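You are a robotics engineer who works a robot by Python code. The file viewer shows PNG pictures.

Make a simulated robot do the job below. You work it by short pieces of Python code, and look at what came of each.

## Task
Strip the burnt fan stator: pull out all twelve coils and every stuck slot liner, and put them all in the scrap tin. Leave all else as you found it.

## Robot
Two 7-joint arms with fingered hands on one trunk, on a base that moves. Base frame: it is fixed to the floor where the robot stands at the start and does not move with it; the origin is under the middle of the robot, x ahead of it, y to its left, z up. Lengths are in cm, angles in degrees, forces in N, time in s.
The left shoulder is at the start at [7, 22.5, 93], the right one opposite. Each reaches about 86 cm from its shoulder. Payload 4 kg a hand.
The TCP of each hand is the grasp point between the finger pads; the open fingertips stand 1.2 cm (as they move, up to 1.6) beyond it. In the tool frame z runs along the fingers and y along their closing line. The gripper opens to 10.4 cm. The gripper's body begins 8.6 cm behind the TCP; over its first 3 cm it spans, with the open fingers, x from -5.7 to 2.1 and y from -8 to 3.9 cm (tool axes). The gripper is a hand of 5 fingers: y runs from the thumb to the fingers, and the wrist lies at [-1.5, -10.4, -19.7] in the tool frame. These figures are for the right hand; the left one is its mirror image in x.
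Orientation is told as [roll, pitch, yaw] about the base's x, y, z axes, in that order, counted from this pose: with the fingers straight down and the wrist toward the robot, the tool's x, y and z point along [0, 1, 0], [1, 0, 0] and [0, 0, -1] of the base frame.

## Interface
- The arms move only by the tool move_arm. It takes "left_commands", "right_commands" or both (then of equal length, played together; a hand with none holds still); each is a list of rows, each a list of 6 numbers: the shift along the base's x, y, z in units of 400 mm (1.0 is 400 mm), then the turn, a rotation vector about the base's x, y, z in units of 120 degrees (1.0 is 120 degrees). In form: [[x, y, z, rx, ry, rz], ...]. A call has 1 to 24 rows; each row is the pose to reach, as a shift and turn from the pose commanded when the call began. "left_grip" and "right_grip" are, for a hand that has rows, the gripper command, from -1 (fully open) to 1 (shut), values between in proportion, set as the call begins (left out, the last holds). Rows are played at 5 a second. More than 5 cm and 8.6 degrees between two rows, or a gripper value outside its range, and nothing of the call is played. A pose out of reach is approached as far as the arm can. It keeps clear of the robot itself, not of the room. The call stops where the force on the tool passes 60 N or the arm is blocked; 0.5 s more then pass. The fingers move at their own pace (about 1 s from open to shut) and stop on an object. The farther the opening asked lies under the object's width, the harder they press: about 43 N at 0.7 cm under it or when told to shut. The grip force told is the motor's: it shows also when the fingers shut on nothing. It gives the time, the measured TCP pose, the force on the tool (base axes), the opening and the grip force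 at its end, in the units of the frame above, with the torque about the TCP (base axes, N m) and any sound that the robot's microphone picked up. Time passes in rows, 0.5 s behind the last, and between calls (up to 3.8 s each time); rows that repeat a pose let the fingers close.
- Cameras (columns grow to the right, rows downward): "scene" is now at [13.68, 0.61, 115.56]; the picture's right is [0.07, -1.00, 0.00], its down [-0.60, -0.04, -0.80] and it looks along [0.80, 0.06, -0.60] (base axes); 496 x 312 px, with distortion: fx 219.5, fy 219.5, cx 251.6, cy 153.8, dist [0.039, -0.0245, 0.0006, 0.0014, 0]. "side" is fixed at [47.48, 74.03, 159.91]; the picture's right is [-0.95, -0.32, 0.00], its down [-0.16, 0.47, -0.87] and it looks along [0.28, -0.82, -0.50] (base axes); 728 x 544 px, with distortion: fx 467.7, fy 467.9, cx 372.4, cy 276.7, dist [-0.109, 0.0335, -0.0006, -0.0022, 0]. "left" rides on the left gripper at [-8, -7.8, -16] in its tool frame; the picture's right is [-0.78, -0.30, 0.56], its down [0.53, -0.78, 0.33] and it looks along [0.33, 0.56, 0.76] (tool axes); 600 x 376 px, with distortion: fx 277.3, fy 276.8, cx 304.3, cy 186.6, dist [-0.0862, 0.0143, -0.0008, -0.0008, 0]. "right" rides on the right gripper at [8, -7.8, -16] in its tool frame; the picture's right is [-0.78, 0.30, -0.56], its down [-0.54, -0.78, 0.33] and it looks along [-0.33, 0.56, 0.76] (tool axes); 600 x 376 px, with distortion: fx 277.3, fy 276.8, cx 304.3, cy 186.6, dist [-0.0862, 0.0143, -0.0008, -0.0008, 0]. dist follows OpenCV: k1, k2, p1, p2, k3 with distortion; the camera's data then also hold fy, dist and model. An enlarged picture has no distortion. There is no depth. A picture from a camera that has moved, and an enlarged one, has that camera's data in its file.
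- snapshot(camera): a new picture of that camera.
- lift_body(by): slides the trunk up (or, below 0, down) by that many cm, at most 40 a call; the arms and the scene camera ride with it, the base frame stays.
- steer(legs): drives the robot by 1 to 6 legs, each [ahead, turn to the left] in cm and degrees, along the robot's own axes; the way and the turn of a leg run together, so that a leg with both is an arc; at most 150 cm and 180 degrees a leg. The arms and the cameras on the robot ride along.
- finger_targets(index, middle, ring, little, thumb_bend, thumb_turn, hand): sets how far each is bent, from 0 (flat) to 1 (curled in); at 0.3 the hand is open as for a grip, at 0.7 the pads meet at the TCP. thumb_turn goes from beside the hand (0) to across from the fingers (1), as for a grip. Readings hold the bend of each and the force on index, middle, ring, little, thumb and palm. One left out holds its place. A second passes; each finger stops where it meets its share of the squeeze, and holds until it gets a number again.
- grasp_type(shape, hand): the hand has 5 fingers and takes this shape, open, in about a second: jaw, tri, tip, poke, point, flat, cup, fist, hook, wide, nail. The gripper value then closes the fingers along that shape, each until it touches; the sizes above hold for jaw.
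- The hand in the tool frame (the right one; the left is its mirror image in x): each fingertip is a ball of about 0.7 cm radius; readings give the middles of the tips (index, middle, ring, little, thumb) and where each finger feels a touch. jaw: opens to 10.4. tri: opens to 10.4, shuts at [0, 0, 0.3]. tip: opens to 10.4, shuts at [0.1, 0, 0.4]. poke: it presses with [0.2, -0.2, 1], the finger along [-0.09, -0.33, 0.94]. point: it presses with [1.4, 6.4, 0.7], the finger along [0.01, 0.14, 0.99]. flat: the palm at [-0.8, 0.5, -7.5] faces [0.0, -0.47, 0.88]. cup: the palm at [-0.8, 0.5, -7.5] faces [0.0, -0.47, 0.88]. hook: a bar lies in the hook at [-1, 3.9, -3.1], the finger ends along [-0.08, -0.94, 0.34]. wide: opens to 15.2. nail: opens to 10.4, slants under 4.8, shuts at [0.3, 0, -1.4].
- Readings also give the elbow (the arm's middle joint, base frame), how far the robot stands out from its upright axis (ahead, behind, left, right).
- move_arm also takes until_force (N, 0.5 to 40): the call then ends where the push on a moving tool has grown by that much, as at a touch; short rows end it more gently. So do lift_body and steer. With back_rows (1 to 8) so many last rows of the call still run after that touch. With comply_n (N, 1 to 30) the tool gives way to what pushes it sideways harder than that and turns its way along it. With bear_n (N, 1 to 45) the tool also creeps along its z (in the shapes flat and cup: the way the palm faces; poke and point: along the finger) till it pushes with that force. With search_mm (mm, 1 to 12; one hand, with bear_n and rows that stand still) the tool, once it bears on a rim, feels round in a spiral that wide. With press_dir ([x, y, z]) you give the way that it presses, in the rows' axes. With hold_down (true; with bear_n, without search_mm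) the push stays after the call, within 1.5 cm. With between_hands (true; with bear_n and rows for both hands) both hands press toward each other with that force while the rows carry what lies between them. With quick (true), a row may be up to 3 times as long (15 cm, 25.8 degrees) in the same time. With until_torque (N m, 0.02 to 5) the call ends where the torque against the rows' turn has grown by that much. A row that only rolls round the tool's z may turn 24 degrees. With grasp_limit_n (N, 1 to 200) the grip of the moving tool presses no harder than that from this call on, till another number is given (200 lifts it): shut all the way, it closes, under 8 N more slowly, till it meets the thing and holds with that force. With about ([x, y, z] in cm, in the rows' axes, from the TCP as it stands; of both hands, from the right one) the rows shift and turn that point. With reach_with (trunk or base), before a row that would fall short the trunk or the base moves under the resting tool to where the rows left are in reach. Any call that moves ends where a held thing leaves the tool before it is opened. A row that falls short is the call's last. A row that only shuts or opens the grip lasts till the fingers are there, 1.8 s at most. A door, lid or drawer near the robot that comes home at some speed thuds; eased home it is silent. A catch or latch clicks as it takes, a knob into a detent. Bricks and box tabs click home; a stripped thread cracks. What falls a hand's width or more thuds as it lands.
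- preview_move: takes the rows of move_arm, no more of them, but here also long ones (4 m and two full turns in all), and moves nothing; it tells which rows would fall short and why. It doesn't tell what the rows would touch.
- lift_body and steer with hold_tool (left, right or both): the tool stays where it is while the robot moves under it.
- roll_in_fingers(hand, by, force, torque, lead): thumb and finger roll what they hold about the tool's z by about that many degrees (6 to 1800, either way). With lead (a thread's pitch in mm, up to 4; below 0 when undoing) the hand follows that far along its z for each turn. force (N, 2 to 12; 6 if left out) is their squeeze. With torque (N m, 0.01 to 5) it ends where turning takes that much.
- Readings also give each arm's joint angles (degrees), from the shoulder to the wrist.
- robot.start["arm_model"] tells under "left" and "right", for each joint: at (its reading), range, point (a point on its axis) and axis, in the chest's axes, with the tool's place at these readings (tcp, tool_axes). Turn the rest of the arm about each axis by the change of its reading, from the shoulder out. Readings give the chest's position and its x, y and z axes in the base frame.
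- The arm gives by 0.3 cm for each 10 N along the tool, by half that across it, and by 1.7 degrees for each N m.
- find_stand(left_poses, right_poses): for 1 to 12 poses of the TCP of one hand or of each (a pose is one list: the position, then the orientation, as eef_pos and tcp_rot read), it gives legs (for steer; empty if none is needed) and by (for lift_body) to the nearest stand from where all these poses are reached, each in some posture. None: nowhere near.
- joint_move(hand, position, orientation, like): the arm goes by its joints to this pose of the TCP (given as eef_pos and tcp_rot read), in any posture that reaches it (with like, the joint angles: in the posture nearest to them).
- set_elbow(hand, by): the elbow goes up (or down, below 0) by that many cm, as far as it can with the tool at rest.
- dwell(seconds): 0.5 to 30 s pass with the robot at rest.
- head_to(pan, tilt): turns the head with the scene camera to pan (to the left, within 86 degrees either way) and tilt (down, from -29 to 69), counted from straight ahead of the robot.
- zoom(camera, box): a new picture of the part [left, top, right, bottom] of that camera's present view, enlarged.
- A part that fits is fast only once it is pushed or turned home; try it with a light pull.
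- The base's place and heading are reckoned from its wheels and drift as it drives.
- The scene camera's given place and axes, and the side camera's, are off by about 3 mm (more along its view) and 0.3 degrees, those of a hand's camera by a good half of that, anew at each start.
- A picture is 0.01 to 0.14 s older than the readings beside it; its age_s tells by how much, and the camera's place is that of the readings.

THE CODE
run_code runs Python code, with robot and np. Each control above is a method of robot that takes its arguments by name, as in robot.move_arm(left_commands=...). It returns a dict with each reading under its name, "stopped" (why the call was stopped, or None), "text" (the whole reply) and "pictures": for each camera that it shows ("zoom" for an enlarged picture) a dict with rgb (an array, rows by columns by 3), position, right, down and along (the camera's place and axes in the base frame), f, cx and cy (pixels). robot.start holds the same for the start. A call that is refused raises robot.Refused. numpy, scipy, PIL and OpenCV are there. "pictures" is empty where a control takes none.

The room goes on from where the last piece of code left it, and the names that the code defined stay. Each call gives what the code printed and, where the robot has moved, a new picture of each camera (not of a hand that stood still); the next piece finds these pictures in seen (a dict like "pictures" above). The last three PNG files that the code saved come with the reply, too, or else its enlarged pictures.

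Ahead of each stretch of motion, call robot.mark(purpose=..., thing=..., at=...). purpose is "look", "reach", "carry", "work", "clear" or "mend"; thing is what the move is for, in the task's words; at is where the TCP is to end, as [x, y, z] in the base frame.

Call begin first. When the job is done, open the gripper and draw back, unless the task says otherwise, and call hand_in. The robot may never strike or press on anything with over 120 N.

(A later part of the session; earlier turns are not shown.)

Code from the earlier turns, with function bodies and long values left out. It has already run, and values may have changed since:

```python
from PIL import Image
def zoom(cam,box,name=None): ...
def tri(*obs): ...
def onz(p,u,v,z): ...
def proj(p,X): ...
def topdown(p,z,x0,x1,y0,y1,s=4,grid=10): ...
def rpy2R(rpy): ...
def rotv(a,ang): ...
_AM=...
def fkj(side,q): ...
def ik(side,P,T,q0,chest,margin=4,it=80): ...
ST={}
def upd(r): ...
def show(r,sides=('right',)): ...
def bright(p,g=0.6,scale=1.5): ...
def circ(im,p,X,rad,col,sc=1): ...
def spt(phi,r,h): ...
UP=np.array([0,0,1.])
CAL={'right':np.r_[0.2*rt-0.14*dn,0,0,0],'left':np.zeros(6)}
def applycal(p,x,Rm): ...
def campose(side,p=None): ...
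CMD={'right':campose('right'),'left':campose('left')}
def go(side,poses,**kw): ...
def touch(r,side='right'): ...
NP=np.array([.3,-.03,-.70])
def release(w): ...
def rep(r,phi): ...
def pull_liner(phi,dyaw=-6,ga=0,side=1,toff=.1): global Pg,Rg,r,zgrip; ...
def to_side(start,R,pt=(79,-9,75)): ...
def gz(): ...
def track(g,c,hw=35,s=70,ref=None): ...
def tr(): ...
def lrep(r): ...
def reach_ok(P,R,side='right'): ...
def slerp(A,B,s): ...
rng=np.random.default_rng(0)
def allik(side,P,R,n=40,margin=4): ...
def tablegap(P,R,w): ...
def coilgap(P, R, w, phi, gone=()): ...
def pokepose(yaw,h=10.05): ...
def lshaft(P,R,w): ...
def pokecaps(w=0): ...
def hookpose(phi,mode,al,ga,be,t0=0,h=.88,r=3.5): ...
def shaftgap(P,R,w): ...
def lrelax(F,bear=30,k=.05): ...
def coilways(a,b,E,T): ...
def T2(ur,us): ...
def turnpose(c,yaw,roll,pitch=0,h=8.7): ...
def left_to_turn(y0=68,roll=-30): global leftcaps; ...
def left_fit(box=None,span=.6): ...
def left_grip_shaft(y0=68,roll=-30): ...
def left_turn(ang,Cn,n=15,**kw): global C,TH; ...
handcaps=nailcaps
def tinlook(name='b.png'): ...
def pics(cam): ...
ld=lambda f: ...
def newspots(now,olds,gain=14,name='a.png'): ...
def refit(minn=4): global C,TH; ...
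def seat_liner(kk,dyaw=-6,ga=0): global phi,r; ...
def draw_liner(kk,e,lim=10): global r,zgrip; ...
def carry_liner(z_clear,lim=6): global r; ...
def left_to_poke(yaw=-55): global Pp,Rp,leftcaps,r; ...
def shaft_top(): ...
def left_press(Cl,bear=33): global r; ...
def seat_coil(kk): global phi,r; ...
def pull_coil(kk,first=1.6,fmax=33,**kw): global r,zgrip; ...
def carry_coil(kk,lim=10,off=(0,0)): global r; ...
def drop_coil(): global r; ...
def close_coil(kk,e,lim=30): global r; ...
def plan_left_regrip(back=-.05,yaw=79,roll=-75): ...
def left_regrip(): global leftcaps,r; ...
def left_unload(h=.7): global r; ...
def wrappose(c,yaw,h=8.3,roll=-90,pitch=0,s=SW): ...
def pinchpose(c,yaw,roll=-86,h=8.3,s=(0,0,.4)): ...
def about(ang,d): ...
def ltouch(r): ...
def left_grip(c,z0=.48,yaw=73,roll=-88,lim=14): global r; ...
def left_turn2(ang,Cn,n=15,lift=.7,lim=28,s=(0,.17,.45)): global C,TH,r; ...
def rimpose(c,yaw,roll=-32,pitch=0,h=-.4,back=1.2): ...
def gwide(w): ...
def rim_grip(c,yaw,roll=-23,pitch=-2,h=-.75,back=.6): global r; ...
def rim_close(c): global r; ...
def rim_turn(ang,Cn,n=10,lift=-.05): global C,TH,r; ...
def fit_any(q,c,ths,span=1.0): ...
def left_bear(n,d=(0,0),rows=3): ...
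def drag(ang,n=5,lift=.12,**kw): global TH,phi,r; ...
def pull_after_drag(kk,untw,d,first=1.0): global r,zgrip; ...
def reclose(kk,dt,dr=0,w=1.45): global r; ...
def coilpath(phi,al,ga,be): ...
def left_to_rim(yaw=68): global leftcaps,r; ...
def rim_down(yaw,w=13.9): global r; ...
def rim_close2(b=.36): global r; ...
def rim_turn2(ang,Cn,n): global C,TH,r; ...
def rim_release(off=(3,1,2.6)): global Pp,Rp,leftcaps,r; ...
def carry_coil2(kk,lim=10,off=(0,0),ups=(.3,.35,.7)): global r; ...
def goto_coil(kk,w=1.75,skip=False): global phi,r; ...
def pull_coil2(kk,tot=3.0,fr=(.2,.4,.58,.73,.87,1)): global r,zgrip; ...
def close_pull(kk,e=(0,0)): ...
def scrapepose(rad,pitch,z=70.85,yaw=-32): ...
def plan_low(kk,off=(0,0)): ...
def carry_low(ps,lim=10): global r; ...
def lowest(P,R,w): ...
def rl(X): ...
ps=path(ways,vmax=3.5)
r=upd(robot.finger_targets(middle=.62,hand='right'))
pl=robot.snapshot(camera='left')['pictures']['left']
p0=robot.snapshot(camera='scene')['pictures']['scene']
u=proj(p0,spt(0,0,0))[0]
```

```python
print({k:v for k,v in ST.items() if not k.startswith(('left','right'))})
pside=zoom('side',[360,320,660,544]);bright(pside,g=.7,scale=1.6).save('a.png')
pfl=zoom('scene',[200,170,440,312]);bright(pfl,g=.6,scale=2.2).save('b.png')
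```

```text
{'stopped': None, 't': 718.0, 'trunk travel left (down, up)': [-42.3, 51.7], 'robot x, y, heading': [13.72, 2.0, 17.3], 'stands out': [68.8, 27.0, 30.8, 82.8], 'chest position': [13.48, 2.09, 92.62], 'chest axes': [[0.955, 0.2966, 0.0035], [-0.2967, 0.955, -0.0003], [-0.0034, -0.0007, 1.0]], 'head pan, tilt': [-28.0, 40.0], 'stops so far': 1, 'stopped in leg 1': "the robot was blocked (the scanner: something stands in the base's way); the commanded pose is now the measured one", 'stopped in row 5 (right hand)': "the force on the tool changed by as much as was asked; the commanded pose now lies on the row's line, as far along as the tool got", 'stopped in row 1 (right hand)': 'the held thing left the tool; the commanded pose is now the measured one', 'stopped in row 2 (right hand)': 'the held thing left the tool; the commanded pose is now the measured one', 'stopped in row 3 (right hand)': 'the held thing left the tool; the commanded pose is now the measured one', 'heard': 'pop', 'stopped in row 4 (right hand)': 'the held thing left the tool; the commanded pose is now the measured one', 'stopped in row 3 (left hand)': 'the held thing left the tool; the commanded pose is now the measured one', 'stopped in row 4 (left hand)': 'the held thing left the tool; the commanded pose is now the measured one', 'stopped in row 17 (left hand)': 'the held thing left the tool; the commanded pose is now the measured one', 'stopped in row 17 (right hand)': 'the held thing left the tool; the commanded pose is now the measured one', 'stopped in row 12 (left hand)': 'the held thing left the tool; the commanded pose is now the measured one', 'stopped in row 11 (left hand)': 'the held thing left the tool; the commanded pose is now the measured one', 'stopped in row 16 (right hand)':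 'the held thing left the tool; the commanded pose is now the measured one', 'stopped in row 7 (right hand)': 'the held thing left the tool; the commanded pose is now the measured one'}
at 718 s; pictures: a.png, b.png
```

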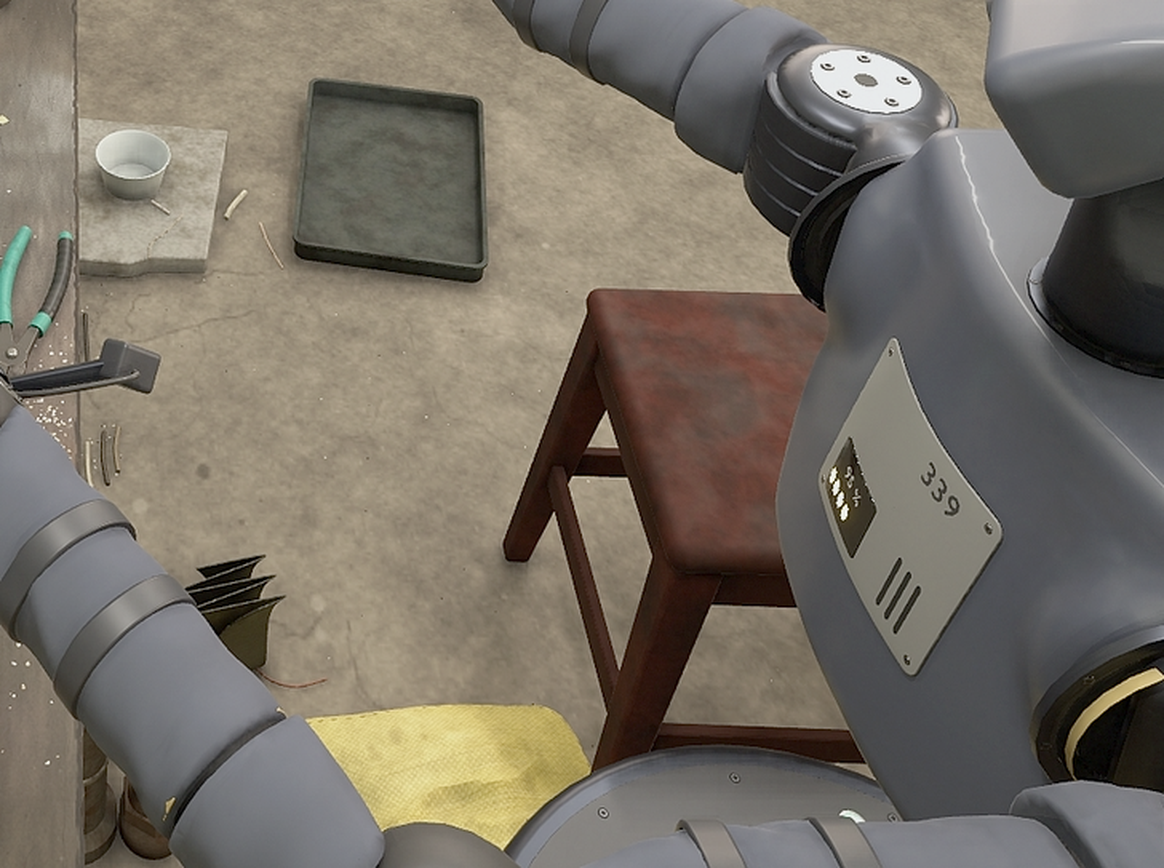

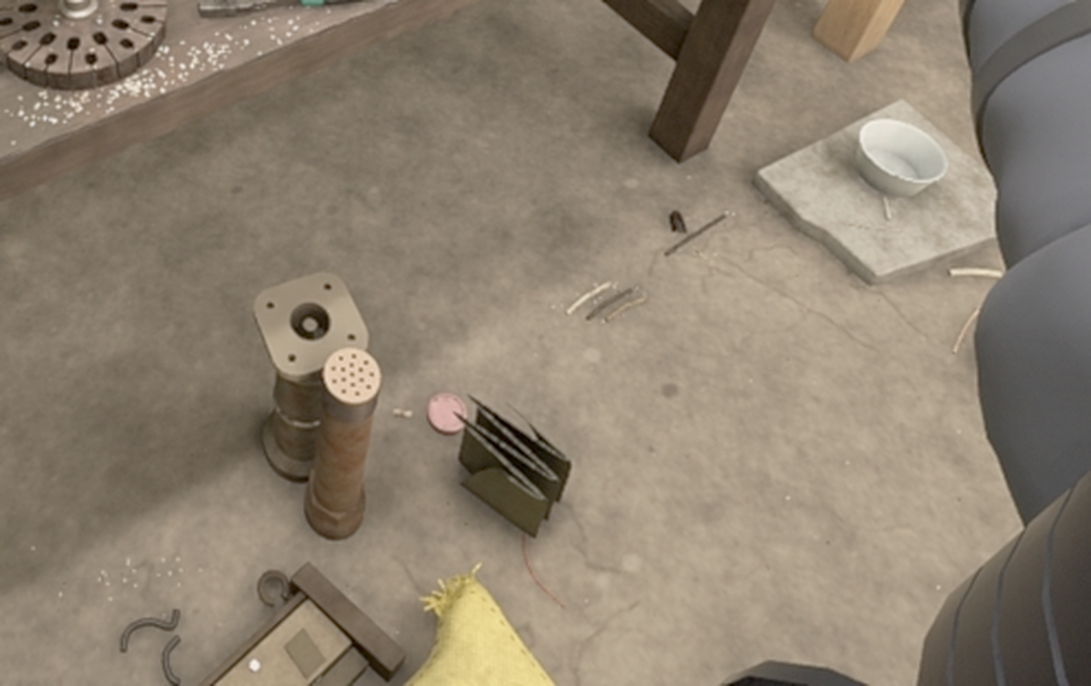

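```python
qf=applycal(pfl,CAL['scene'],np.eye(3));print(pside['rgb'].shape)
def S0(u,v,z=0): return onz(qf,u/2.2,v/2.2,z).round(1).tolist()
def D0(u,v,z=0): return onz(pside,u/1.6,v/1.6,z).round(1).tolist()
for n,uv in dict(p1base=(300,440),p2base=(335,510),f1=(461,486),f2=(535,534),f3=(562,502),lid=(447,412),liner=(403,412),coil=(678,222),leg1=(650,135),leg2=(680,162),leg3=(710,147),slab1=(755,185),slab2=(872,285),stick1=(667,253),stick2=(728,213),crate1=(305,575),crate2=(400,672),sack=(465,585),sack2=(555,686)).items(): print(n,S0(*uv))
for z in (15,20,25,30,35): print(z,'p1top',S0(312,320,z),'p2top',S0(352,375,z),'ftop',S0(470,397,z-8),S0(570,463,z-8),S0(453,413,z-8),S0(545,500,z-8))
for n,uv in dict(stoolfoot=(515,555),tray1=(295,258),tray2=(483,280),tray3=(485,110),slab=(207,272),sack=(550,712),sack2=(305,722),fold=(265,668)).items(): print(n,D0(*uv))
for z in (35,40,45,50): print(z,'stool top',D0(588,292,z),D0(668,572,z))
ps1=robot.snapshot(camera='side')['pictures']['side'];ps2=robot.snapshot(camera='scene')['pictures']['scene']
im1=topdown(ps1,0,-40,130,-150,50,s=4);im2=topdown(ps2,0,-40,130,-150,50,s=4)
Image.fromarray(np.hstack([im1,im2])).save('a.png')
```

```text
(543, 728, 3)
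p1base [75.9, -13.7, 0.0]
p2base [68.1, -15.7, -0.0]
f1 [67.9, -29.7, 0.0]
f2 [61.9, -35.6, 0.0]
f3 [64.3, -39.7, 0.0]
lid [75.8, -31.0, 0.0]
liner [76.8, -26.0, 0.0]
coil [94.4, -69.9, 0.0]
leg1 [108.8, -73.5, 0.0]
leg2 [103.5, -75.3, 0.0]
leg3 [105.1, -80.8, 0.0]
slab1 [97.9, -83.4, 0.0]
slab2 [81.2, -89.1, 0.0]
stick1 [90.3, -66.1, 0.0]
stick2 [94.4, -77.2, 0.0]
crate1 [62.6, -11.1, 0.0]
crate2 [52.9, -18.1, 0.0]
sack [58.7, -26.8, 0.0]
sack2 [49.1, -32.1, 0.0]
15 p1top [81.5, -15.8, 15.0] p2top [74.8, -18.4, 15.0] ftop [73.9, -32.0, 7.0] [65.4, -39.6, 7.0] [72.6, -29.5, 7.0] [62.5, -35.6, 7.0]
20 p1top [78.8, -14.9, 20.0] p2top [72.4, -17.4, 20.0] ftop [71.7, -30.4, 12.0] [63.6, -37.7, 12.0] [70.5, -28.1, 12.0] [60.8, -33.8, 12.0]
25 p1top [76.0, -14.1, 25.0] p2top [70.0, -16.4, 25.0] ftop [69.5, -28.8, 17.0] [61.8, -35.7, 17.0] [68.3, -26.6, 17.0] [59.2, -32.1, 17.0]
30 p1top [73.3, -13.2, 30.0] p2top [67.6, -15.3, 30.0] ftop [67.3, -27.2, 22.0] [60.0, -33.8, 22.0] [66.2, -25.1, 22.0] [57.5, -30.3, 22.0]
35 p1top [70.5, -12.3, 35.0] p2top [65.2, -14.3, 35.0] ftop [65.1, -25.6, 27.0] [58.2, -31.9, 27.0] [64.1, -23.7, 27.0] [55.8, -28.6, 27.0]
stoolfoot [37.8, -57.0, 0.0]
tray1 [70.2, -94.9, 0.0]
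tray2 [45.7, -98.8, 0.0]
tray3 [49.3, -135.2, 0.0]
slab [80.8, -88.5, 0.0]
sack [32.7, -39.3, -0.0]
sack2 [56.0, -30.3, -0.0]
fold [61.1, -34.8, -0.0]
35 stool top [35.7, -62.7, 35.0] [27.3, -30.8, 35.0]
40 stool top [36.1, -57.3, 40.0] [28.1, -26.6, 40.0]
45 stool top [36.6, -51.8, 45.0] [28.9, -22.4, 45.0]
50 stool top [37.1, -46.3, 50.0] [29.7, -18.2, 50.0]
at 718 s; pictures: a.png
```

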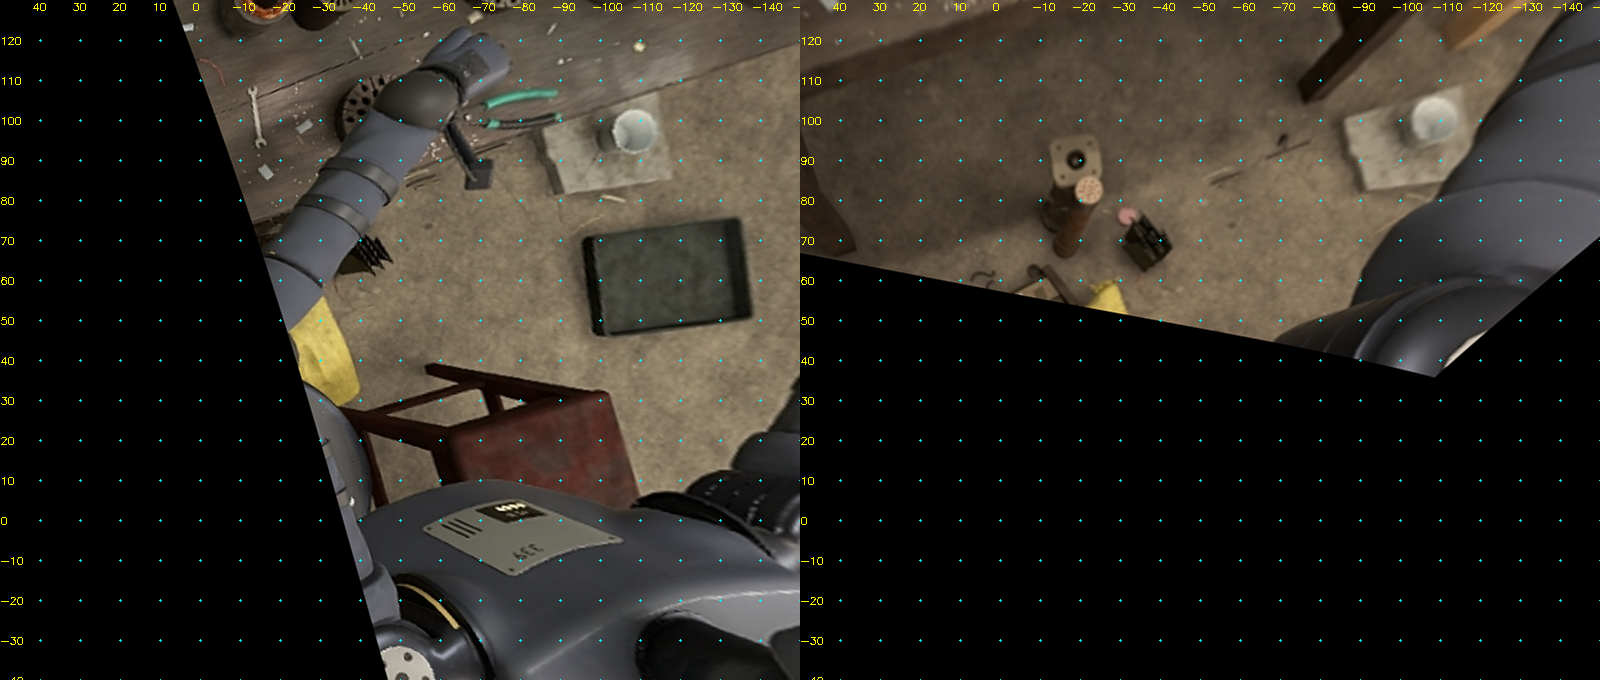

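```python
al,bl=campose('left')
zl=zoom('left',[460,205,600,345]);qL=applycal(zl,CAL['left'],bl);bright(zl,g=.6,scale=2).save('a.png')
zs=zoom('scene',[245,218,335,292]);qS=applycal(zs,CAL['scene'],np.eye(3));bright(zs,g=.6,scale=2.4).save('b.png')
zz=zoom('scene',[282,250,304,264]);qZ=applycal(zz,CAL['scene'],np.eye(3));bright(zz,g=.7,scale=2).save('c.png')
print(zl['rgb'].shape,zs['rgb'].shape,zz['rgb'].shape)
```

```text
(377, 600, 3) (312, 496, 3) (312, 496, 3)
at 718 s; pictures: a.png, b.png, c.png
```

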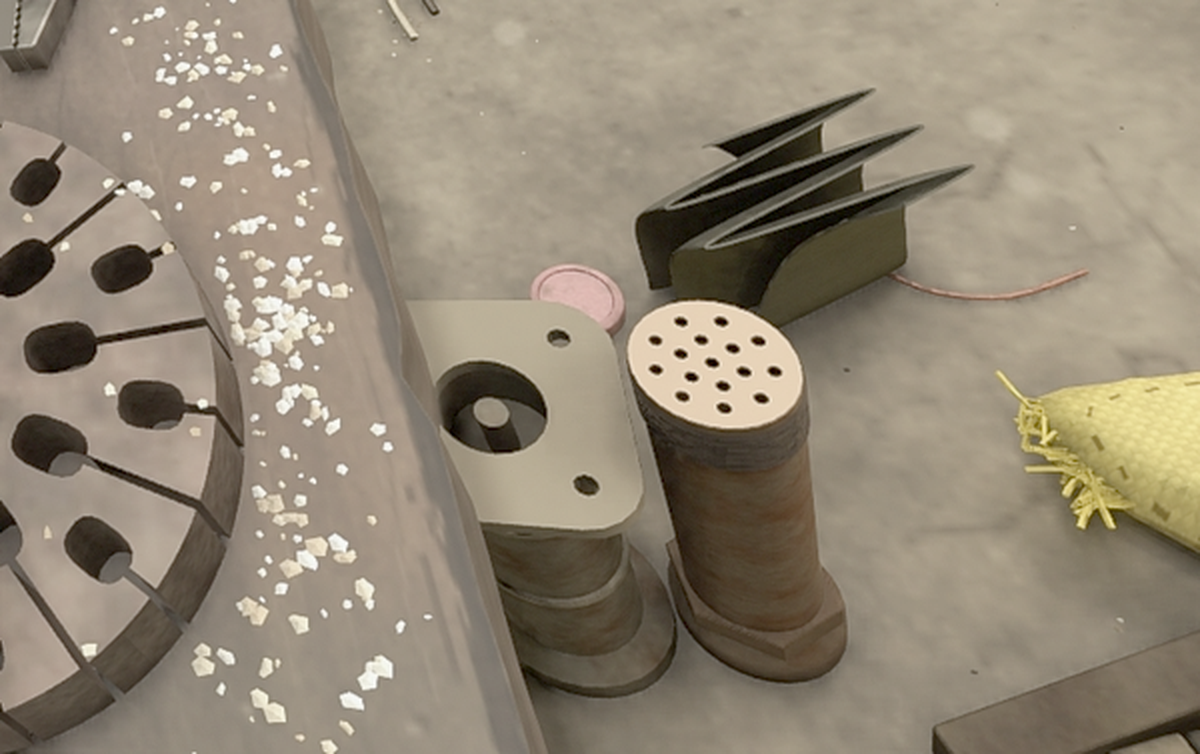

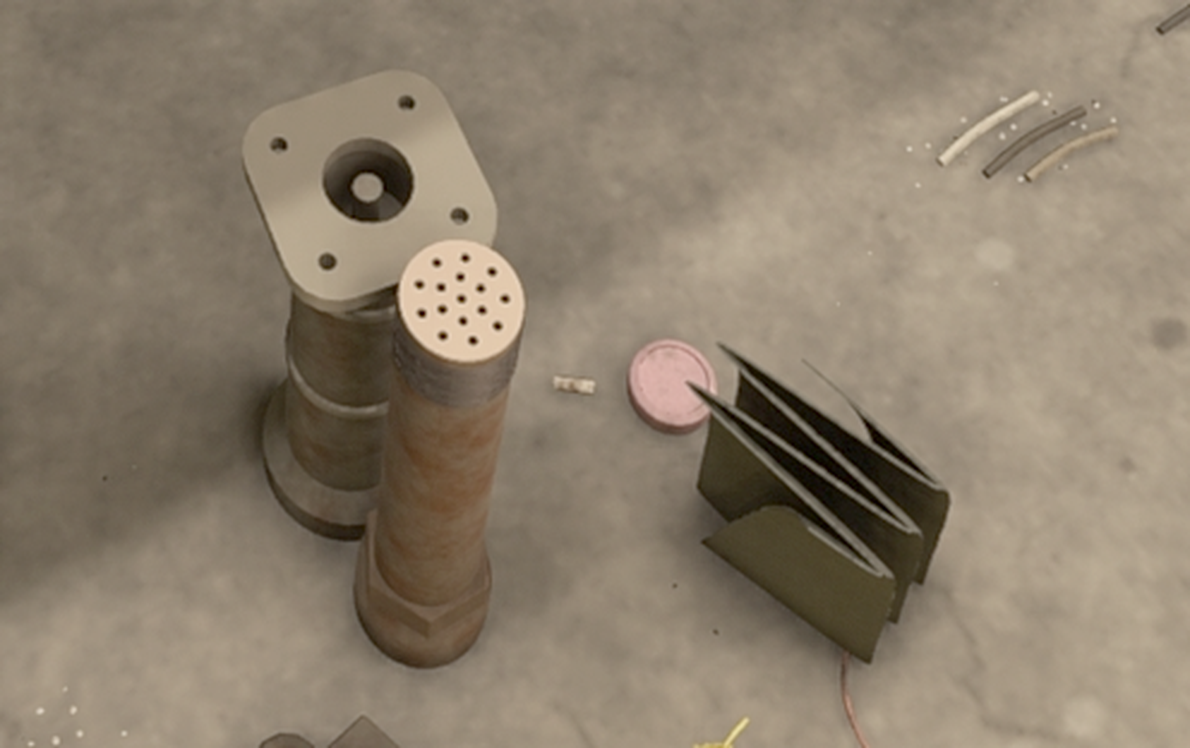

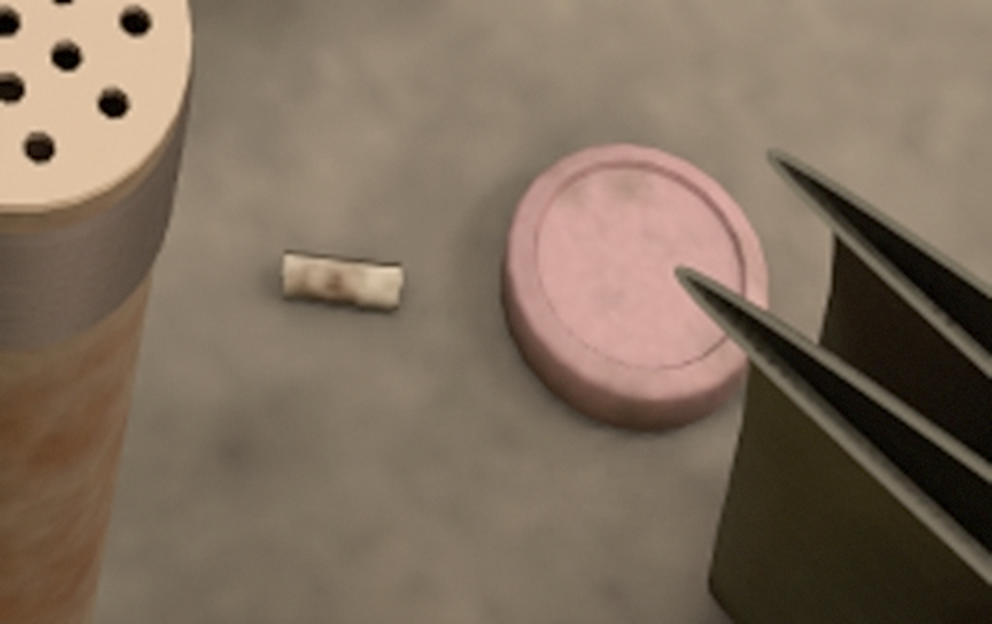

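```python
def TT(s,l): return tri((qS,s[0]/2.4,s[1]/2.4),(qL,l[0]/2,l[1]/2))
print('p2 top',TT((461,298),(712,362)))
print('p1 pin',TT((368,187),(490,412)))
print('p1 holeA',TT((459,216),(559,338)),'holeB',TT((327,261),(587,485)))
print('fold tipA',TT((686,383),(672,252)),'tipB',TT((719,344),(637,215)))
print('fold nearA',TT((893,575),(973,166)),'B',TT((920,533),(922,126)),'C',TT((948,492),(874,90)))
print('fold base',TT((870,662),(906,265)),TT((702,542),(778,326)))
print('lid',TT((673,381),(578,294)))
def Z0(u,v,z): return onz(qZ,u/2,v/2,z).round(2).tolist()
print('liner',[Z0(u,v,.3) for u,v in [(283,252),(283,297),(403,264),(400,308)]])
print('lid',[Z0(u,v,z) for u,v,z in [(505,262,1.2),(768,270,1.2),(625,143,1.2),(645,398,1.2),(645,432,0)]])
def S1(u,v,z): return onz(qS,u/2.4,v/2.4,z).round(1).tolist()
print('flange',[S1(u,v,25) for u,v in [(243,150),(262,108),(385,70),(428,85),(497,205),(490,245),(345,300),(297,285)]])
print('p2 r',[S1(u,v,29) for u,v in [(398,298),(525,298)]],[S1(u,v,1.5) for u,v in [(355,590),(492,590),(425,665)]],'p1 base',[S1(u,v,1) for u,v in [(263,440),(345,535)]])
```

```text
p2 top (array([ 68.44, -15.77,  28.6 ]), [0.16, 0.16])
p1 pin (array([ 75.79, -13.92,  24.85]), [0.14, 0.14])
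p1 holeA (array([ 73.39, -17.27,  25.6 ]), [0.16, 0.16]) holeB (array([ 72.46, -11.32,  25.6 ]), [0.14, 0.14])
fold tipA (array([ 70.36, -28.12,  12.9 ]), [0.32, 0.32]) tipB (array([ 71.74, -30.15,  12.89]), [0.22, 0.22])
fold nearA (array([ 59.88, -32.86,  15.19]), [0.0, 0.0]) B (array([ 61.27, -34.73,  15.26]), [0.09, 0.09]) C (array([ 62.69, -36.69,  15.15]), [0.12, 0.12])
fold base (array([ 61.7 , -35.7 ,  -0.41]), [0.04, 0.04]) (array([ 66.76, -28.82,   4.31]), [0.35, 0.35])
lid (array([ 75.33, -30.73,   1.69]), [0.25, 0.25])
liner [[77.16, -25.04, 0.3], [76.42, -24.8, 0.3], [76.58, -26.99, 0.3], [75.87, -26.7, 0.3]]
lid [[75.9, -28.47, 1.2], [74.93, -32.81, 1.2], [77.48, -31.17, 1.2], [73.27, -30.02, 1.2], [73.22, -30.17, 0.0]]
flange [[78.3, -8.8, 25.0], [80.2, -10.1, 25.0], [81.0, -15.9, 25.0], [79.9, -17.6, 25.0], [73.8, -19.0, 25.0], [72.1, -18.2, 25.0], [70.9, -11.6, 25.0], [71.9, -9.8, 25.0]]
p2 r [[68.6, -13.1, 29.0], [67.7, -18.0, 29.0]] [[68.6, -12.4, 1.5], [67.4, -18.8, 1.5], [64.8, -14.8, 1.5]] p1 base [[76.5, -9.6, 1.0], [71.3, -12.6, 1.0]]
at 718 s; pictures: none, as the robot has not moved
```

```python
def chest_now():
    return np.array(ST['chest position']),np.degrees(np.arctan2(ST['chest axes'][0][1],ST['chest axes'][0][0]))
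def armpts(side,q,chs):
    c,h=chs;Rc=rotv([0,0,1],np.radians(h));P,T,J,pts=fkj(side,np.array(q,float));return pts@Rc.T+c,Rc@P+c,Rc@T
pz=zoom('side',[330,262,430,330]);im=np.array(bright(pz,g=.7,scale=1.7));a,b=campose('right');S,r_,t_=handcaps(2.3)
for i in range(len(S)):
    if t_[i]>=7 and i%3==0: circ(im,pz,a+b@S[i],r_[i],(0,255,0),1.7)
Image.fromarray(im).save('a.png')
pz=zoom('side',[330,250,640,400]);im=np.array(bright(pz,g=.7,scale=1.9));pts,P_,T_=armpts('right',ST['right_joint angles'],chest_now());print(pts.round(1),P_,a)
for X,rad in zip(pts,(6,7,6,5.5,5,4.2,3.8)): circ(im,pz,X,rad,(0,255,0),1.9)
for s in (.35,.6,.8): circ(im,pz,pts[3]+(pts[5]-pts[3])*s,4.5,(255,255,0),1.9)
Image.fromarray(im).save('b.png')
```

```text
[[ 24.8 -10.6  92.6]
 [ 26.8 -17.3  92.6]
 [ 34.5 -23.6  92.5]
 [ 53.4 -36.9  91.1]
 [ 62.6 -40.7  89.2]
 [ 82.3 -45.1  83.2]
 [ 86.6 -47.8  81. ]] [ 99.0897345  -53.83745822  71.21987934] [ 99.32672017 -53.82534413  71.61790933]
at 718 s; pictures: a.png, b.png
```

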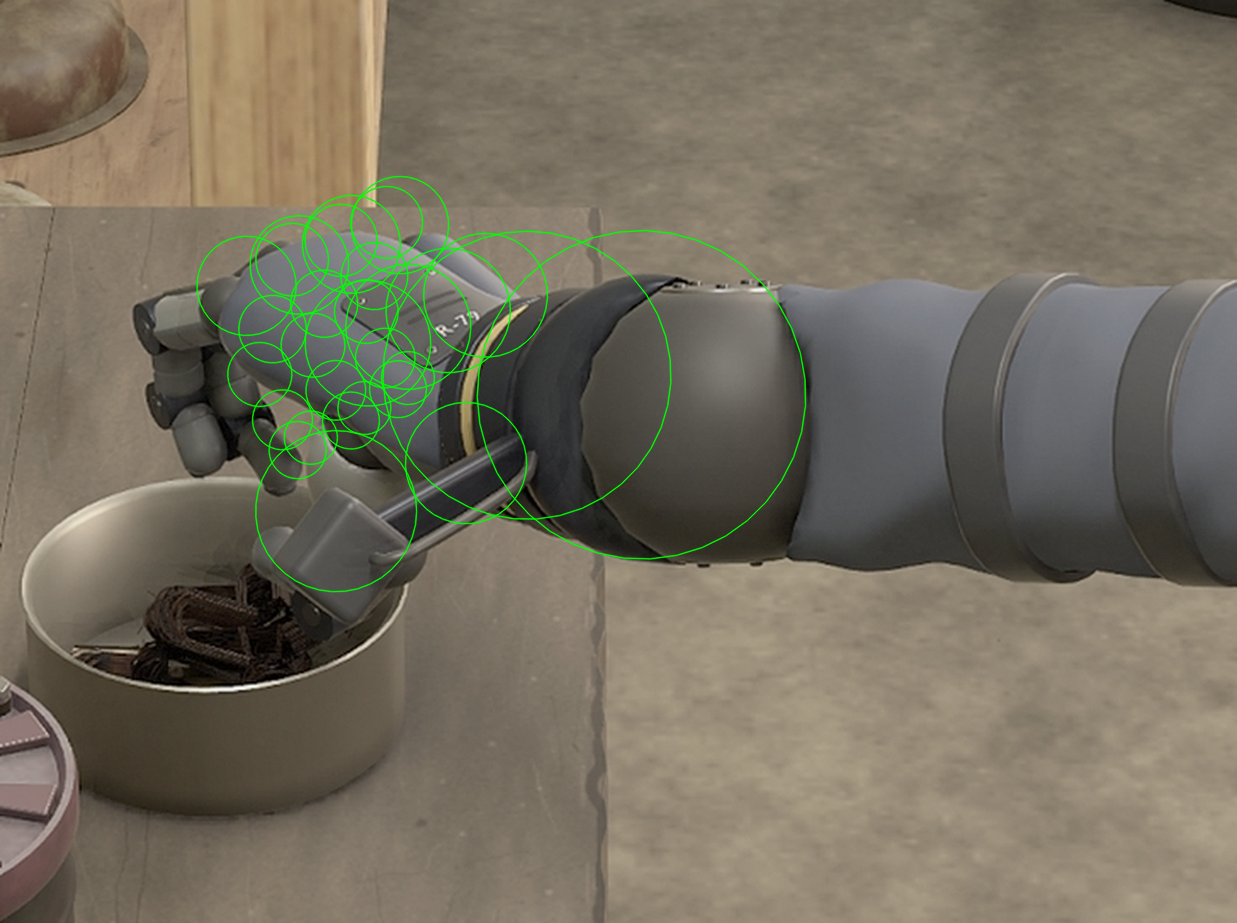

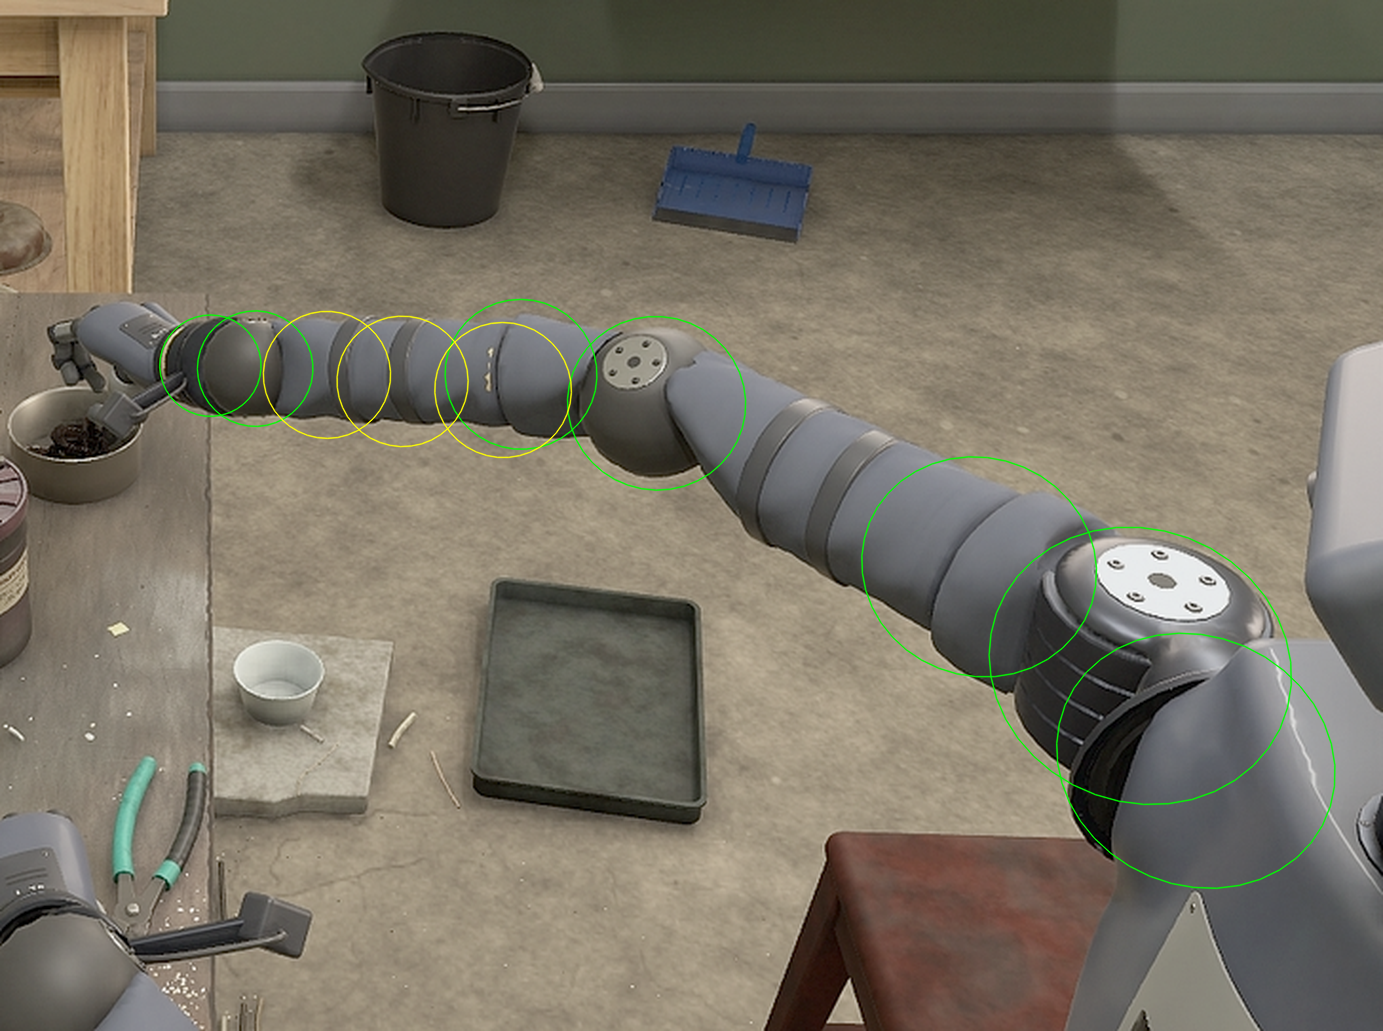

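```python
def sd_cyl(W,c,rad,z0,z1):
    d=np.hypot(W[:,0]-c[0],W[:,1]-c[1])-rad;h=np.maximum(z0-W[:,2],W[:,2]-z1)
    return np.hypot(np.maximum(d,0),np.maximum(h,0))+np.minimum(np.maximum(d,h),0)
def sd_poly(W,poly,z0,z1):
    poly=np.array(poly,float);n=len(poly);P2=W[:,:2];dm=np.full(len(W),1e9);ins=np.ones(len(W),bool)
    ar=sum(poly[i,0]*poly[(i+1)%n,1]-poly[(i+1)%n,0]*poly[i,1] for i in range(n));sg=np.sign(ar)
    for i in range(n):
        p_,q_=poly[i],poly[(i+1)%n];e=q_-p_;v=P2-p_;t=np.clip(v@e/(e@e),0,1);dm=np.minimum(dm,np.linalg.norm(v-np.outer(t,e),axis=1));ins&=sg*(e[0]*v[:,1]-e[1]*v[:,0])>=0
    d=np.where(ins,-dm,dm);h=np.maximum(z0-W[:,2],W[:,2]-z1)
    return np.hypot(np.maximum(d,0),np.maximum(h,0))+np.minimum(np.maximum(d,h),0)
EN=np.array([.949,.314]);E0=np.array([77.3,-20.]);ED=np.array([.314,-.949])
TABLE=[E0-ED*70,E0+ED*68,E0+ED*68+EN*65,E0-ED*70+EN*65]
OB=dict(
 p2=lambda W:np.minimum(sd_cyl(W,(68.2,-15.6),2.65,0,28.9),sd_cyl(W,(68,-15.6),3.4,0,4.5)),
 p1=lambda W:np.minimum(np.minimum(sd_cyl(W,(76,-14),3.3,0,25),sd_cyl(W,(76,-14),4.8,0,2)),sd_poly(W,[(78.3,-8.8),(80.2,-10.1),(81,-15.9),(79.9,-17.6),(73.8,-19),(72.1,-18.2),(70.9,-11.6),(71.9,-9.8)],24,25.8)),
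 fold=lambda W:sd_poly(W,[(70.4,-27.9),(71.9,-30.1),(71.5,-33.5),(64,-39.5),(61.5,-36),(59.7,-32.7),(66.3,-28.6)],0,np.clip(12.9+(71-W[:,0])*.21,12.9,15.4)),
 lid=lambda W:sd_cyl(W,(75.4,-30.6),2.3,0,1.5),
 table=lambda W:sd_poly(W,TABLE,55,65),
 sack=lambda W:sd_poly(W,[(60,-25),(33,-40),(25,-25),(48,-16)],0,14),
 crate=lambda W:sd_poly(W,[(64,-11),(52,-19),(38,2),(50,10)],0,14),
 stool=lambda W:sd_poly(W,[(38.5,-57.5),(29,-21),(-8,-30),(1.5,-67)],0,45),
 leg=lambda W:sd_poly(W,[(103.3,-75),(109,-73),(111,-79),(105,-81)],0,60),
 slab=lambda W:sd_poly(W,[(81,-88.5),(98,-82.5),(107,-112),(85,-118)],0,4))
def handS(side,w):
    S,r_,t_=handcaps(w);S=S.copy();r_=r_.copy();m=t_==t_.max()-1;r_[m]=np.linspace(3.6,4.1,6)
    S=np.vstack([S,[[8,-7.8,-16.2]]]);r_=np.r_[r_,2.1]
    if side=='left': S[:,0]*=-1
    return S,r_
def obgap(W,r_,names=None):
    return {k:round(float((f(W)-r_).min()),1) for k,f in OB.items() if names is None or k in names}
LIN=np.array([76.5,-25.9,0.]);res={}
for side in ('right','left'):
    S,r_=handS(side,1.9);NPs=NP*[1 if side=='right' else -1,1,1]
    for yaw in list(range(-60,70,10))+list(range(120,210,15)):
        best=[]
        for be in range(-15,21,5):
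            for ga in range(-30,31,5):
                R=rpy2R([ga,be,yaw]);P=LIN+UP*.05-R@NPs;W=P+S@R.T
                g=obgap(W,r_,('p1','p2','fold','lid'));m=min(g['p1'],g['p2'],g['fold'],g['lid']+1.2)
                best.append((round(m-abs(be+3)*.03-abs(ga)*.02,2),be,ga,g))
        best.sort(key=lambda x:-x[0]);res[side,yaw]=best;print(side,yaw,best[0])
```

```text
right -60 (-0.04, 15, 0, {'p2': 1.2, 'p1': 0.6, 'fold': 0.5, 'lid': -0.4})
right -50 (0.06, 15, 0, {'p2': 1.6, 'p1': 0.6, 'fold': 0.7, 'lid': -0.4})
right -40 (0.01, 20, 0, {'p2': 3.9, 'p1': 0.7, 'fold': 0.8, 'lid': -0.2})
right -30 (-0.89, 20, 5, {'p2': 5.4, 'p1': 0.5, 'fold': -0.1, 'lid': -0.5})
right -20 (-0.79, 20, 5, {'p2': 4.8, 'p1': 0.0, 'fold': 0.1, 'lid': -0.3})
right -10 (-0.79, 20, 5, {'p2': 3.8, 'p1': -0.0, 'fold': 0.4, 'lid': -0.1})
right 0 (-0.49, 20, 5, {'p2': 2.9, 'p1': 0.3, 'fold': 0.7, 'lid': 0.1})
right 10 (0.21, 20, 5, {'p2': 2.2, 'p1': 1.0, 'fold': 1.2, 'lid': 0.3})
right 20 (0.81, 20, 5, {'p2': 1.9, 'p1': 1.9, 'fold': 1.6, 'lid': 0.7})
right 30 (0.91, 20, 5, {'p2': 2.0, 'p1': 2.9, 'fold': 1.9, 'lid': 0.5})
right 40 (0.66, 15, 0, {'p2': 1.9, 'p1': 3.5, 'fold': 1.2, 'lid': 0.1})
right 50 (0.61, 20, 0, {'p2': 2.1, 'p1': 2.5, 'fold': 2.0, 'lid': 0.1})
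right 60 (0.51, 20, 0, {'p2': 3.3, 'p1': 1.7, 'fold': 2.3, 'lid': -0.0})
right 120 (1.34, -5, 5, {'p2': 4.5, 'p1': 2.8, 'fold': 3.8, 'lid': 0.3})
right 135 (2.14, -5, 0, {'p2': 4.5, 'p1': 2.6, 'fold': 3.8, 'lid': 1.0})
right 150 (2.44, -5, -5, {'p2': 5.1, 'p1': 2.6, 'fold': 2.7, 'lid': 1.5})
right 165 (2.04, -15, 0, {'p2': 5.8, 'p1': 2.4, 'fold': 2.6, 'lid': 2.0})
right 180 (1.44, -15, 0, {'p2': 4.9, 'p1': 2.4, 'fold': 1.8, 'lid': 1.7})
right 195 (1.04, -15, 0, {'p2': 4.3, 'p1': 2.2, 'fold': 1.4, 'lid': 1.1})
left -60 (0.01, 20, 5, {'p2': 3.3, 'p1': 0.8, 'fold': 0.9, 'lid': -0.1})
left -50 (0.21, 20, 5, {'p2': 3.3, 'p1': 1.0, 'fold': 1.0, 'lid': 0.6})
left -40 (0.41, 20, 5, {'p2': 3.3, 'p1': 1.2, 'fold': 1.2, 'lid': 1.1})
left -30 (0.61, 20, 5, {'p2': 3.5, 'p1': 1.6, 'fold': 1.4, 'lid': 1.6})
left -20 (0.81, 20, 5, {'p2': 3.8, 'p1': 2.1, 'fold': 1.6, 'lid': 1.9})
left -10 (1.11, 20, 5, {'p2': 4.2, 'p1': 2.6, 'fold': 1.9, 'lid': 1.8})
left 0 (1.66, 15, 0, {'p2': 2.3, 'p1': 2.2, 'fold': 2.2, 'lid': 1.6})
left 10 (1.41, 20, 5, {'p2': 5.1, 'p1': 2.3, 'fold': 2.2, 'lid': 1.3})
left 20 (1.11, 20, 10, {'p2': 6.5, 'p1': 2.2, 'fold': 2.0, 'lid': 0.8})
left 30 (0.81, 20, 10, {'p2': 5.9, 'p1': 1.7, 'fold': 1.9, 'lid': 0.5})
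left 40 (0.51, 20, 10, {'p2': 5.6, 'p1': 1.5, 'fold': 1.9, 'lid': 0.2})
left 50 (0.31, 20, 10, {'p2': 5.0, 'p1': 1.3, 'fold': 2.1, 'lid': 0.0})
left 60 (0.26, 15, 5, {'p2': 4.0, 'p1': 1.3, 'fold': 0.9, 'lid': -0.3})
left 120 (1.24, -5, 15, {'p2': 4.8, 'p1': 2.0, 'fold': 1.9, 'lid': 0.4})
left 135 (1.79, -10, 25, {'p2': 4.6, 'p1': 2.5, 'fold': 2.5, 'lid': 1.4})
left 150 (1.94, -15, 30, {'p2': 4.5, 'p1': 3.1, 'fold': 3.0, 'lid': 1.7})
left 165 (1.94, -15, 25, {'p2': 4.8, 'p1': 3.3, 'fold': 2.8, 'lid': 1.6})
left 180 (2.14, -15, 25, {'p2': 5.3, 'p1': 3.1, 'fold': 3.1, 'lid': 1.8})
left 195 (1.24, -15, 0, {'p2': 7.6, 'p1': 4.3, 'fold': 1.6, 'lid': 0.6})
at 718 s; pictures: none, as the robot has not moved
```

```python
BASE=np.array([13.5,2.07])
def armS(pts):
    seg=[(pts[1],pts[3],6.3,5.0,7),(pts[3],pts[4],5.1,4.4,3),(pts[4],pts[5],4.4,4.0,6)]
    W=np.vstack([a_+(b_-a_)*np.linspace(0,1,n)[:,None] for a_,b_,_,_,n in seg]);r_=np.concatenate([np.linspace(ra,rb,n) for _,_,ra,rb,n in seg]);return W,r_
def iks(side,P,R,chs,n=14,margin=6):
    out=[];rg=_AM[side]['rg']
    for k in range(n):
        q0=rng.uniform(rg[:,0]+10,rg[:,1]-10);q0[:4]=np.array([60,35,-60,50])+rng.normal(0,20,4)
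        q,e,pts=ik(side,P,R,q0,chs,margin=margin,it=60)
        if e<.1: out.append((q,pts))
    return out
hand_only=[]
for side in ('right','left'):
    S,r_=handS(side,1.9);NPs=NP*[1 if side=='right' else -1,1,1]
    for yaw in list(range(-60,215,10)):
        best=[]
        for be in (-9,-6,-3,0,3):
            for ga in range(-30,31,5):
                R=rpy2R([ga,be,yaw]);P=LIN+UP*.05-R@NPs;W=P+S@R.T
                fl_=(W[:,2]-r_).min()
                if fl_<-.2: continue
                g=obgap(W,r_,('p1','p2','fold','lid'));m=min(g['p1'],g['p2'],g['fold'],g['lid']+1.2)
                best.append((round(m-abs(be+3)*.03-abs(ga)*.02,2),be,ga,g,round(float(fl_),2)))
        best.sort(key=lambda x:-x[0])
        if best and best[0][0]>0: print(side,yaw,best[0]);hand_only.append((side,yaw,best[0]))
```

```text
right 40 (0.02, 3, 15, {'p2': 7.4, 'p1': 4.5, 'fold': 0.5, 'lid': -0.7}, 0.07)
right 60 (0.02, 3, 5, {'p2': 8.1, 'p1': 2.5, 'fold': 0.8, 'lid': -0.9}, 0.09)
right 70 (0.02, 3, 5, {'p2': 7.3, 'p1': 1.9, 'fold': 1.0, 'lid': -0.9}, 0.09)
right 80 (0.02, 3, 0, {'p2': 6.1, 'p1': 1.4, 'fold': 0.2, 'lid': -0.9}, 0.09)
right 90 (0.12, 3, 0, {'p2': 5.4, 'p1': 1.3, 'fold': 0.5, 'lid': -0.9}, 0.09)
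right 100 (0.22, 3, 0, {'p2': 4.7, 'p1': 1.4, 'fold': 0.8, 'lid': -0.8}, 0.09)
right 110 (0.8, -3, 15, {'p2': 4.9, 'p1': 1.9, 'fold': 4.1, 'lid': -0.1}, 0.07)
right 120 (1.4, -3, 5, {'p2': 4.4, 'p1': 2.6, 'fold': 3.5, 'lid': 0.3}, 0.09)
right 130 (1.91, -6, 10, {'p2': 4.4, 'p1': 2.3, 'fold': 5.3, 'lid': 1.0}, -0.0)
right 140 (2.31, -6, 0, {'p2': 4.6, 'p1': 2.5, 'fold': 3.7, 'lid': 1.2}, 0.01)
right 150 (2.51, -6, -5, {'p2': 5.2, 'p1': 2.7, 'fold': 2.8, 'lid': 1.5}, 0.01)
right 160 (2.22, -9, -5, {'p2': 5.9, 'p1': 2.7, 'fold': 2.5, 'lid': 1.8}, -0.08)
right 170 (1.92, -9, 0, {'p2': 5.0, 'p1': 2.2, 'fold': 2.1, 'lid': 2.0}, -0.08)
right 180 (1.42, -9, 5, {'p2': 4.1, 'p1': 1.9, 'fold': 1.7, 'lid': 1.8}, -0.08)
right 190 (0.92, -9, 0, {'p2': 4.1, 'p1': 2.3, 'fold': 1.1, 'lid': 1.4}, -0.08)
right 200 (0.72, -9, 0, {'p2': 4.0, 'p1': 2.4, 'fold': 0.9, 'lid': 0.9}, -0.08)
right 210 (0.62, -9, 0, {'p2': 4.2, 'p1': 1.9, 'fold': 0.8, 'lid': 0.3}, -0.08)
left -10 (0.02, 3, 0, {'p2': 0.2, 'p1': 2.5, 'fold': 0.4, 'lid': 1.9}, 0.09)
left 0 (0.32, 3, 0, {'p2': 1.8, 'p1': 2.4, 'fold': 0.5, 'lid': 1.6}, 0.09)
left 10 (0.6, -3, -10, {'p2': 0.9, 'p1': 1.2, 'fold': 0.8, 'lid': 1.5}, 0.08)
left 20 (0.12, 3, -10, {'p2': 1.9, 'p1': 0.7, 'fold': 0.5, 'lid': 1.1}, 0.08)
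left 90 (0.02, 3, 5, {'p2': 4.3, 'p1': 1.4, 'fold': 0.3, 'lid': -0.9}, 0.09)
left 100 (0.12, 3, 5, {'p2': 4.7, 'p1': 1.3, 'fold': 0.9, 'lid': -0.8}, 0.09)
left 110 (0.7, -3, 30, {'p2': 5.7, 'p1': 1.3, 'fold': 3.3, 'lid': 0.1}, -0.02)
left 120 (1.3, -3, 15, {'p2': 4.7, 'p1': 1.9, 'fold': 1.9, 'lid': 0.4}, 0.07)
left 130 (1.6, -3, 20, {'p2': 4.3, 'p1': 2.0, 'fold': 2.0, 'lid': 1.1}, 0.04)
left 140 (1.72, -9, 25, {'p2': 4.4, 'p1': 2.6, 'fold': 2.4, 'lid': 1.6}, -0.16)
left 150 (1.92, -9, 30, {'p2': 4.2, 'p1': 2.7, 'fold': 2.7, 'lid': 1.8}, -0.2)
left 160 (1.72, -9, 30, {'p2': 4.2, 'p1': 2.5, 'fold': 2.7, 'lid': 1.8}, -0.2)
left 170 (1.72, -9, 25, {'p2': 4.7, 'p1': 3.1, 'fold': 2.4, 'lid': 1.7}, -0.16)
left 180 (1.92, -9, 25, {'p2': 4.9, 'p1': 3.0, 'fold': 2.6, 'lid': 1.8}, -0.16)
left 190 (1.52, -9, 20, {'p2': 5.6, 'p1': 2.6, 'fold': 2.1, 'lid': 1.5}, -0.13)
left 200 (0.92, -9, 0, {'p2': 7.9, 'p1': 2.1, 'fold': 1.1, 'lid': 0.6}, -0.08)
left 210 (0.62, -9, -5, {'p2': 8.9, 'p1': 0.9, 'fold': 0.9, 'lid': 0.3}, -0.08)
at 718 s; pictures: none, as the robot has not moved
```

```python
for yaw,be,ga in ((130,-4,5),(130,-4,0),(140,-4,0),(150,-5,-3)):
    R=rpy2R([ga,be,yaw]);P=LIN+UP*.05-R@NP;Wr=P+R@np.array([-1.5,-10.4,-19.7]);print(yaw,be,ga,'wrist',Wr.round(1))
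    for h in (17.3,30,45):
        for zc in (51,):
            chs=(np.r_[BASE,zc],h);sh=armpts('right',ST['right_joint angles'],chs)[0][1]
            sol=iks('right',P,R,chs,n=16,margin=3)
            print('  h',h,'z',zc,'dist',round(float(np.linalg.norm(Wr-sh)),1),[(q.round(0).astype(int).tolist(),pts[3].round(0).tolist(),min(obgap(*armS(pts)).items(),key=lambda kv:kv[1])) for q,pts in sol[:3]])
```

```text
130 -4 5 wrist [ 86.6 -32.6  18.1]
  h 17.3 z 51 dist 69.9 []
  h 30 z 51 dist 67.5 []
  h 45 z 51 dist 66.2 []
130 -4 0 wrist [ 85.4 -33.7  18.3]
  h 17.3 z 51 dist 69.0 []
  h 30 z 51 dist 66.6 []
  h 45 z 51 dist 65.5 []
140 -4 0 wrist [ 86.6 -32.   18.3]
  h 17.3 z 51 dist 69.7 []
  h 30 z 51 dist 67.2 []
  h 45 z 51 dist 65.8 []
150 -5 -3 wrist [ 87.3 -31.2  18.1]
  h 17.3 z 51 dist 70.2 []
  h 30 z 51 dist 67.6 []
  h 45 z 51 dist 66.2 []
at 718 s; pictures: none, as the robot has not moved
```

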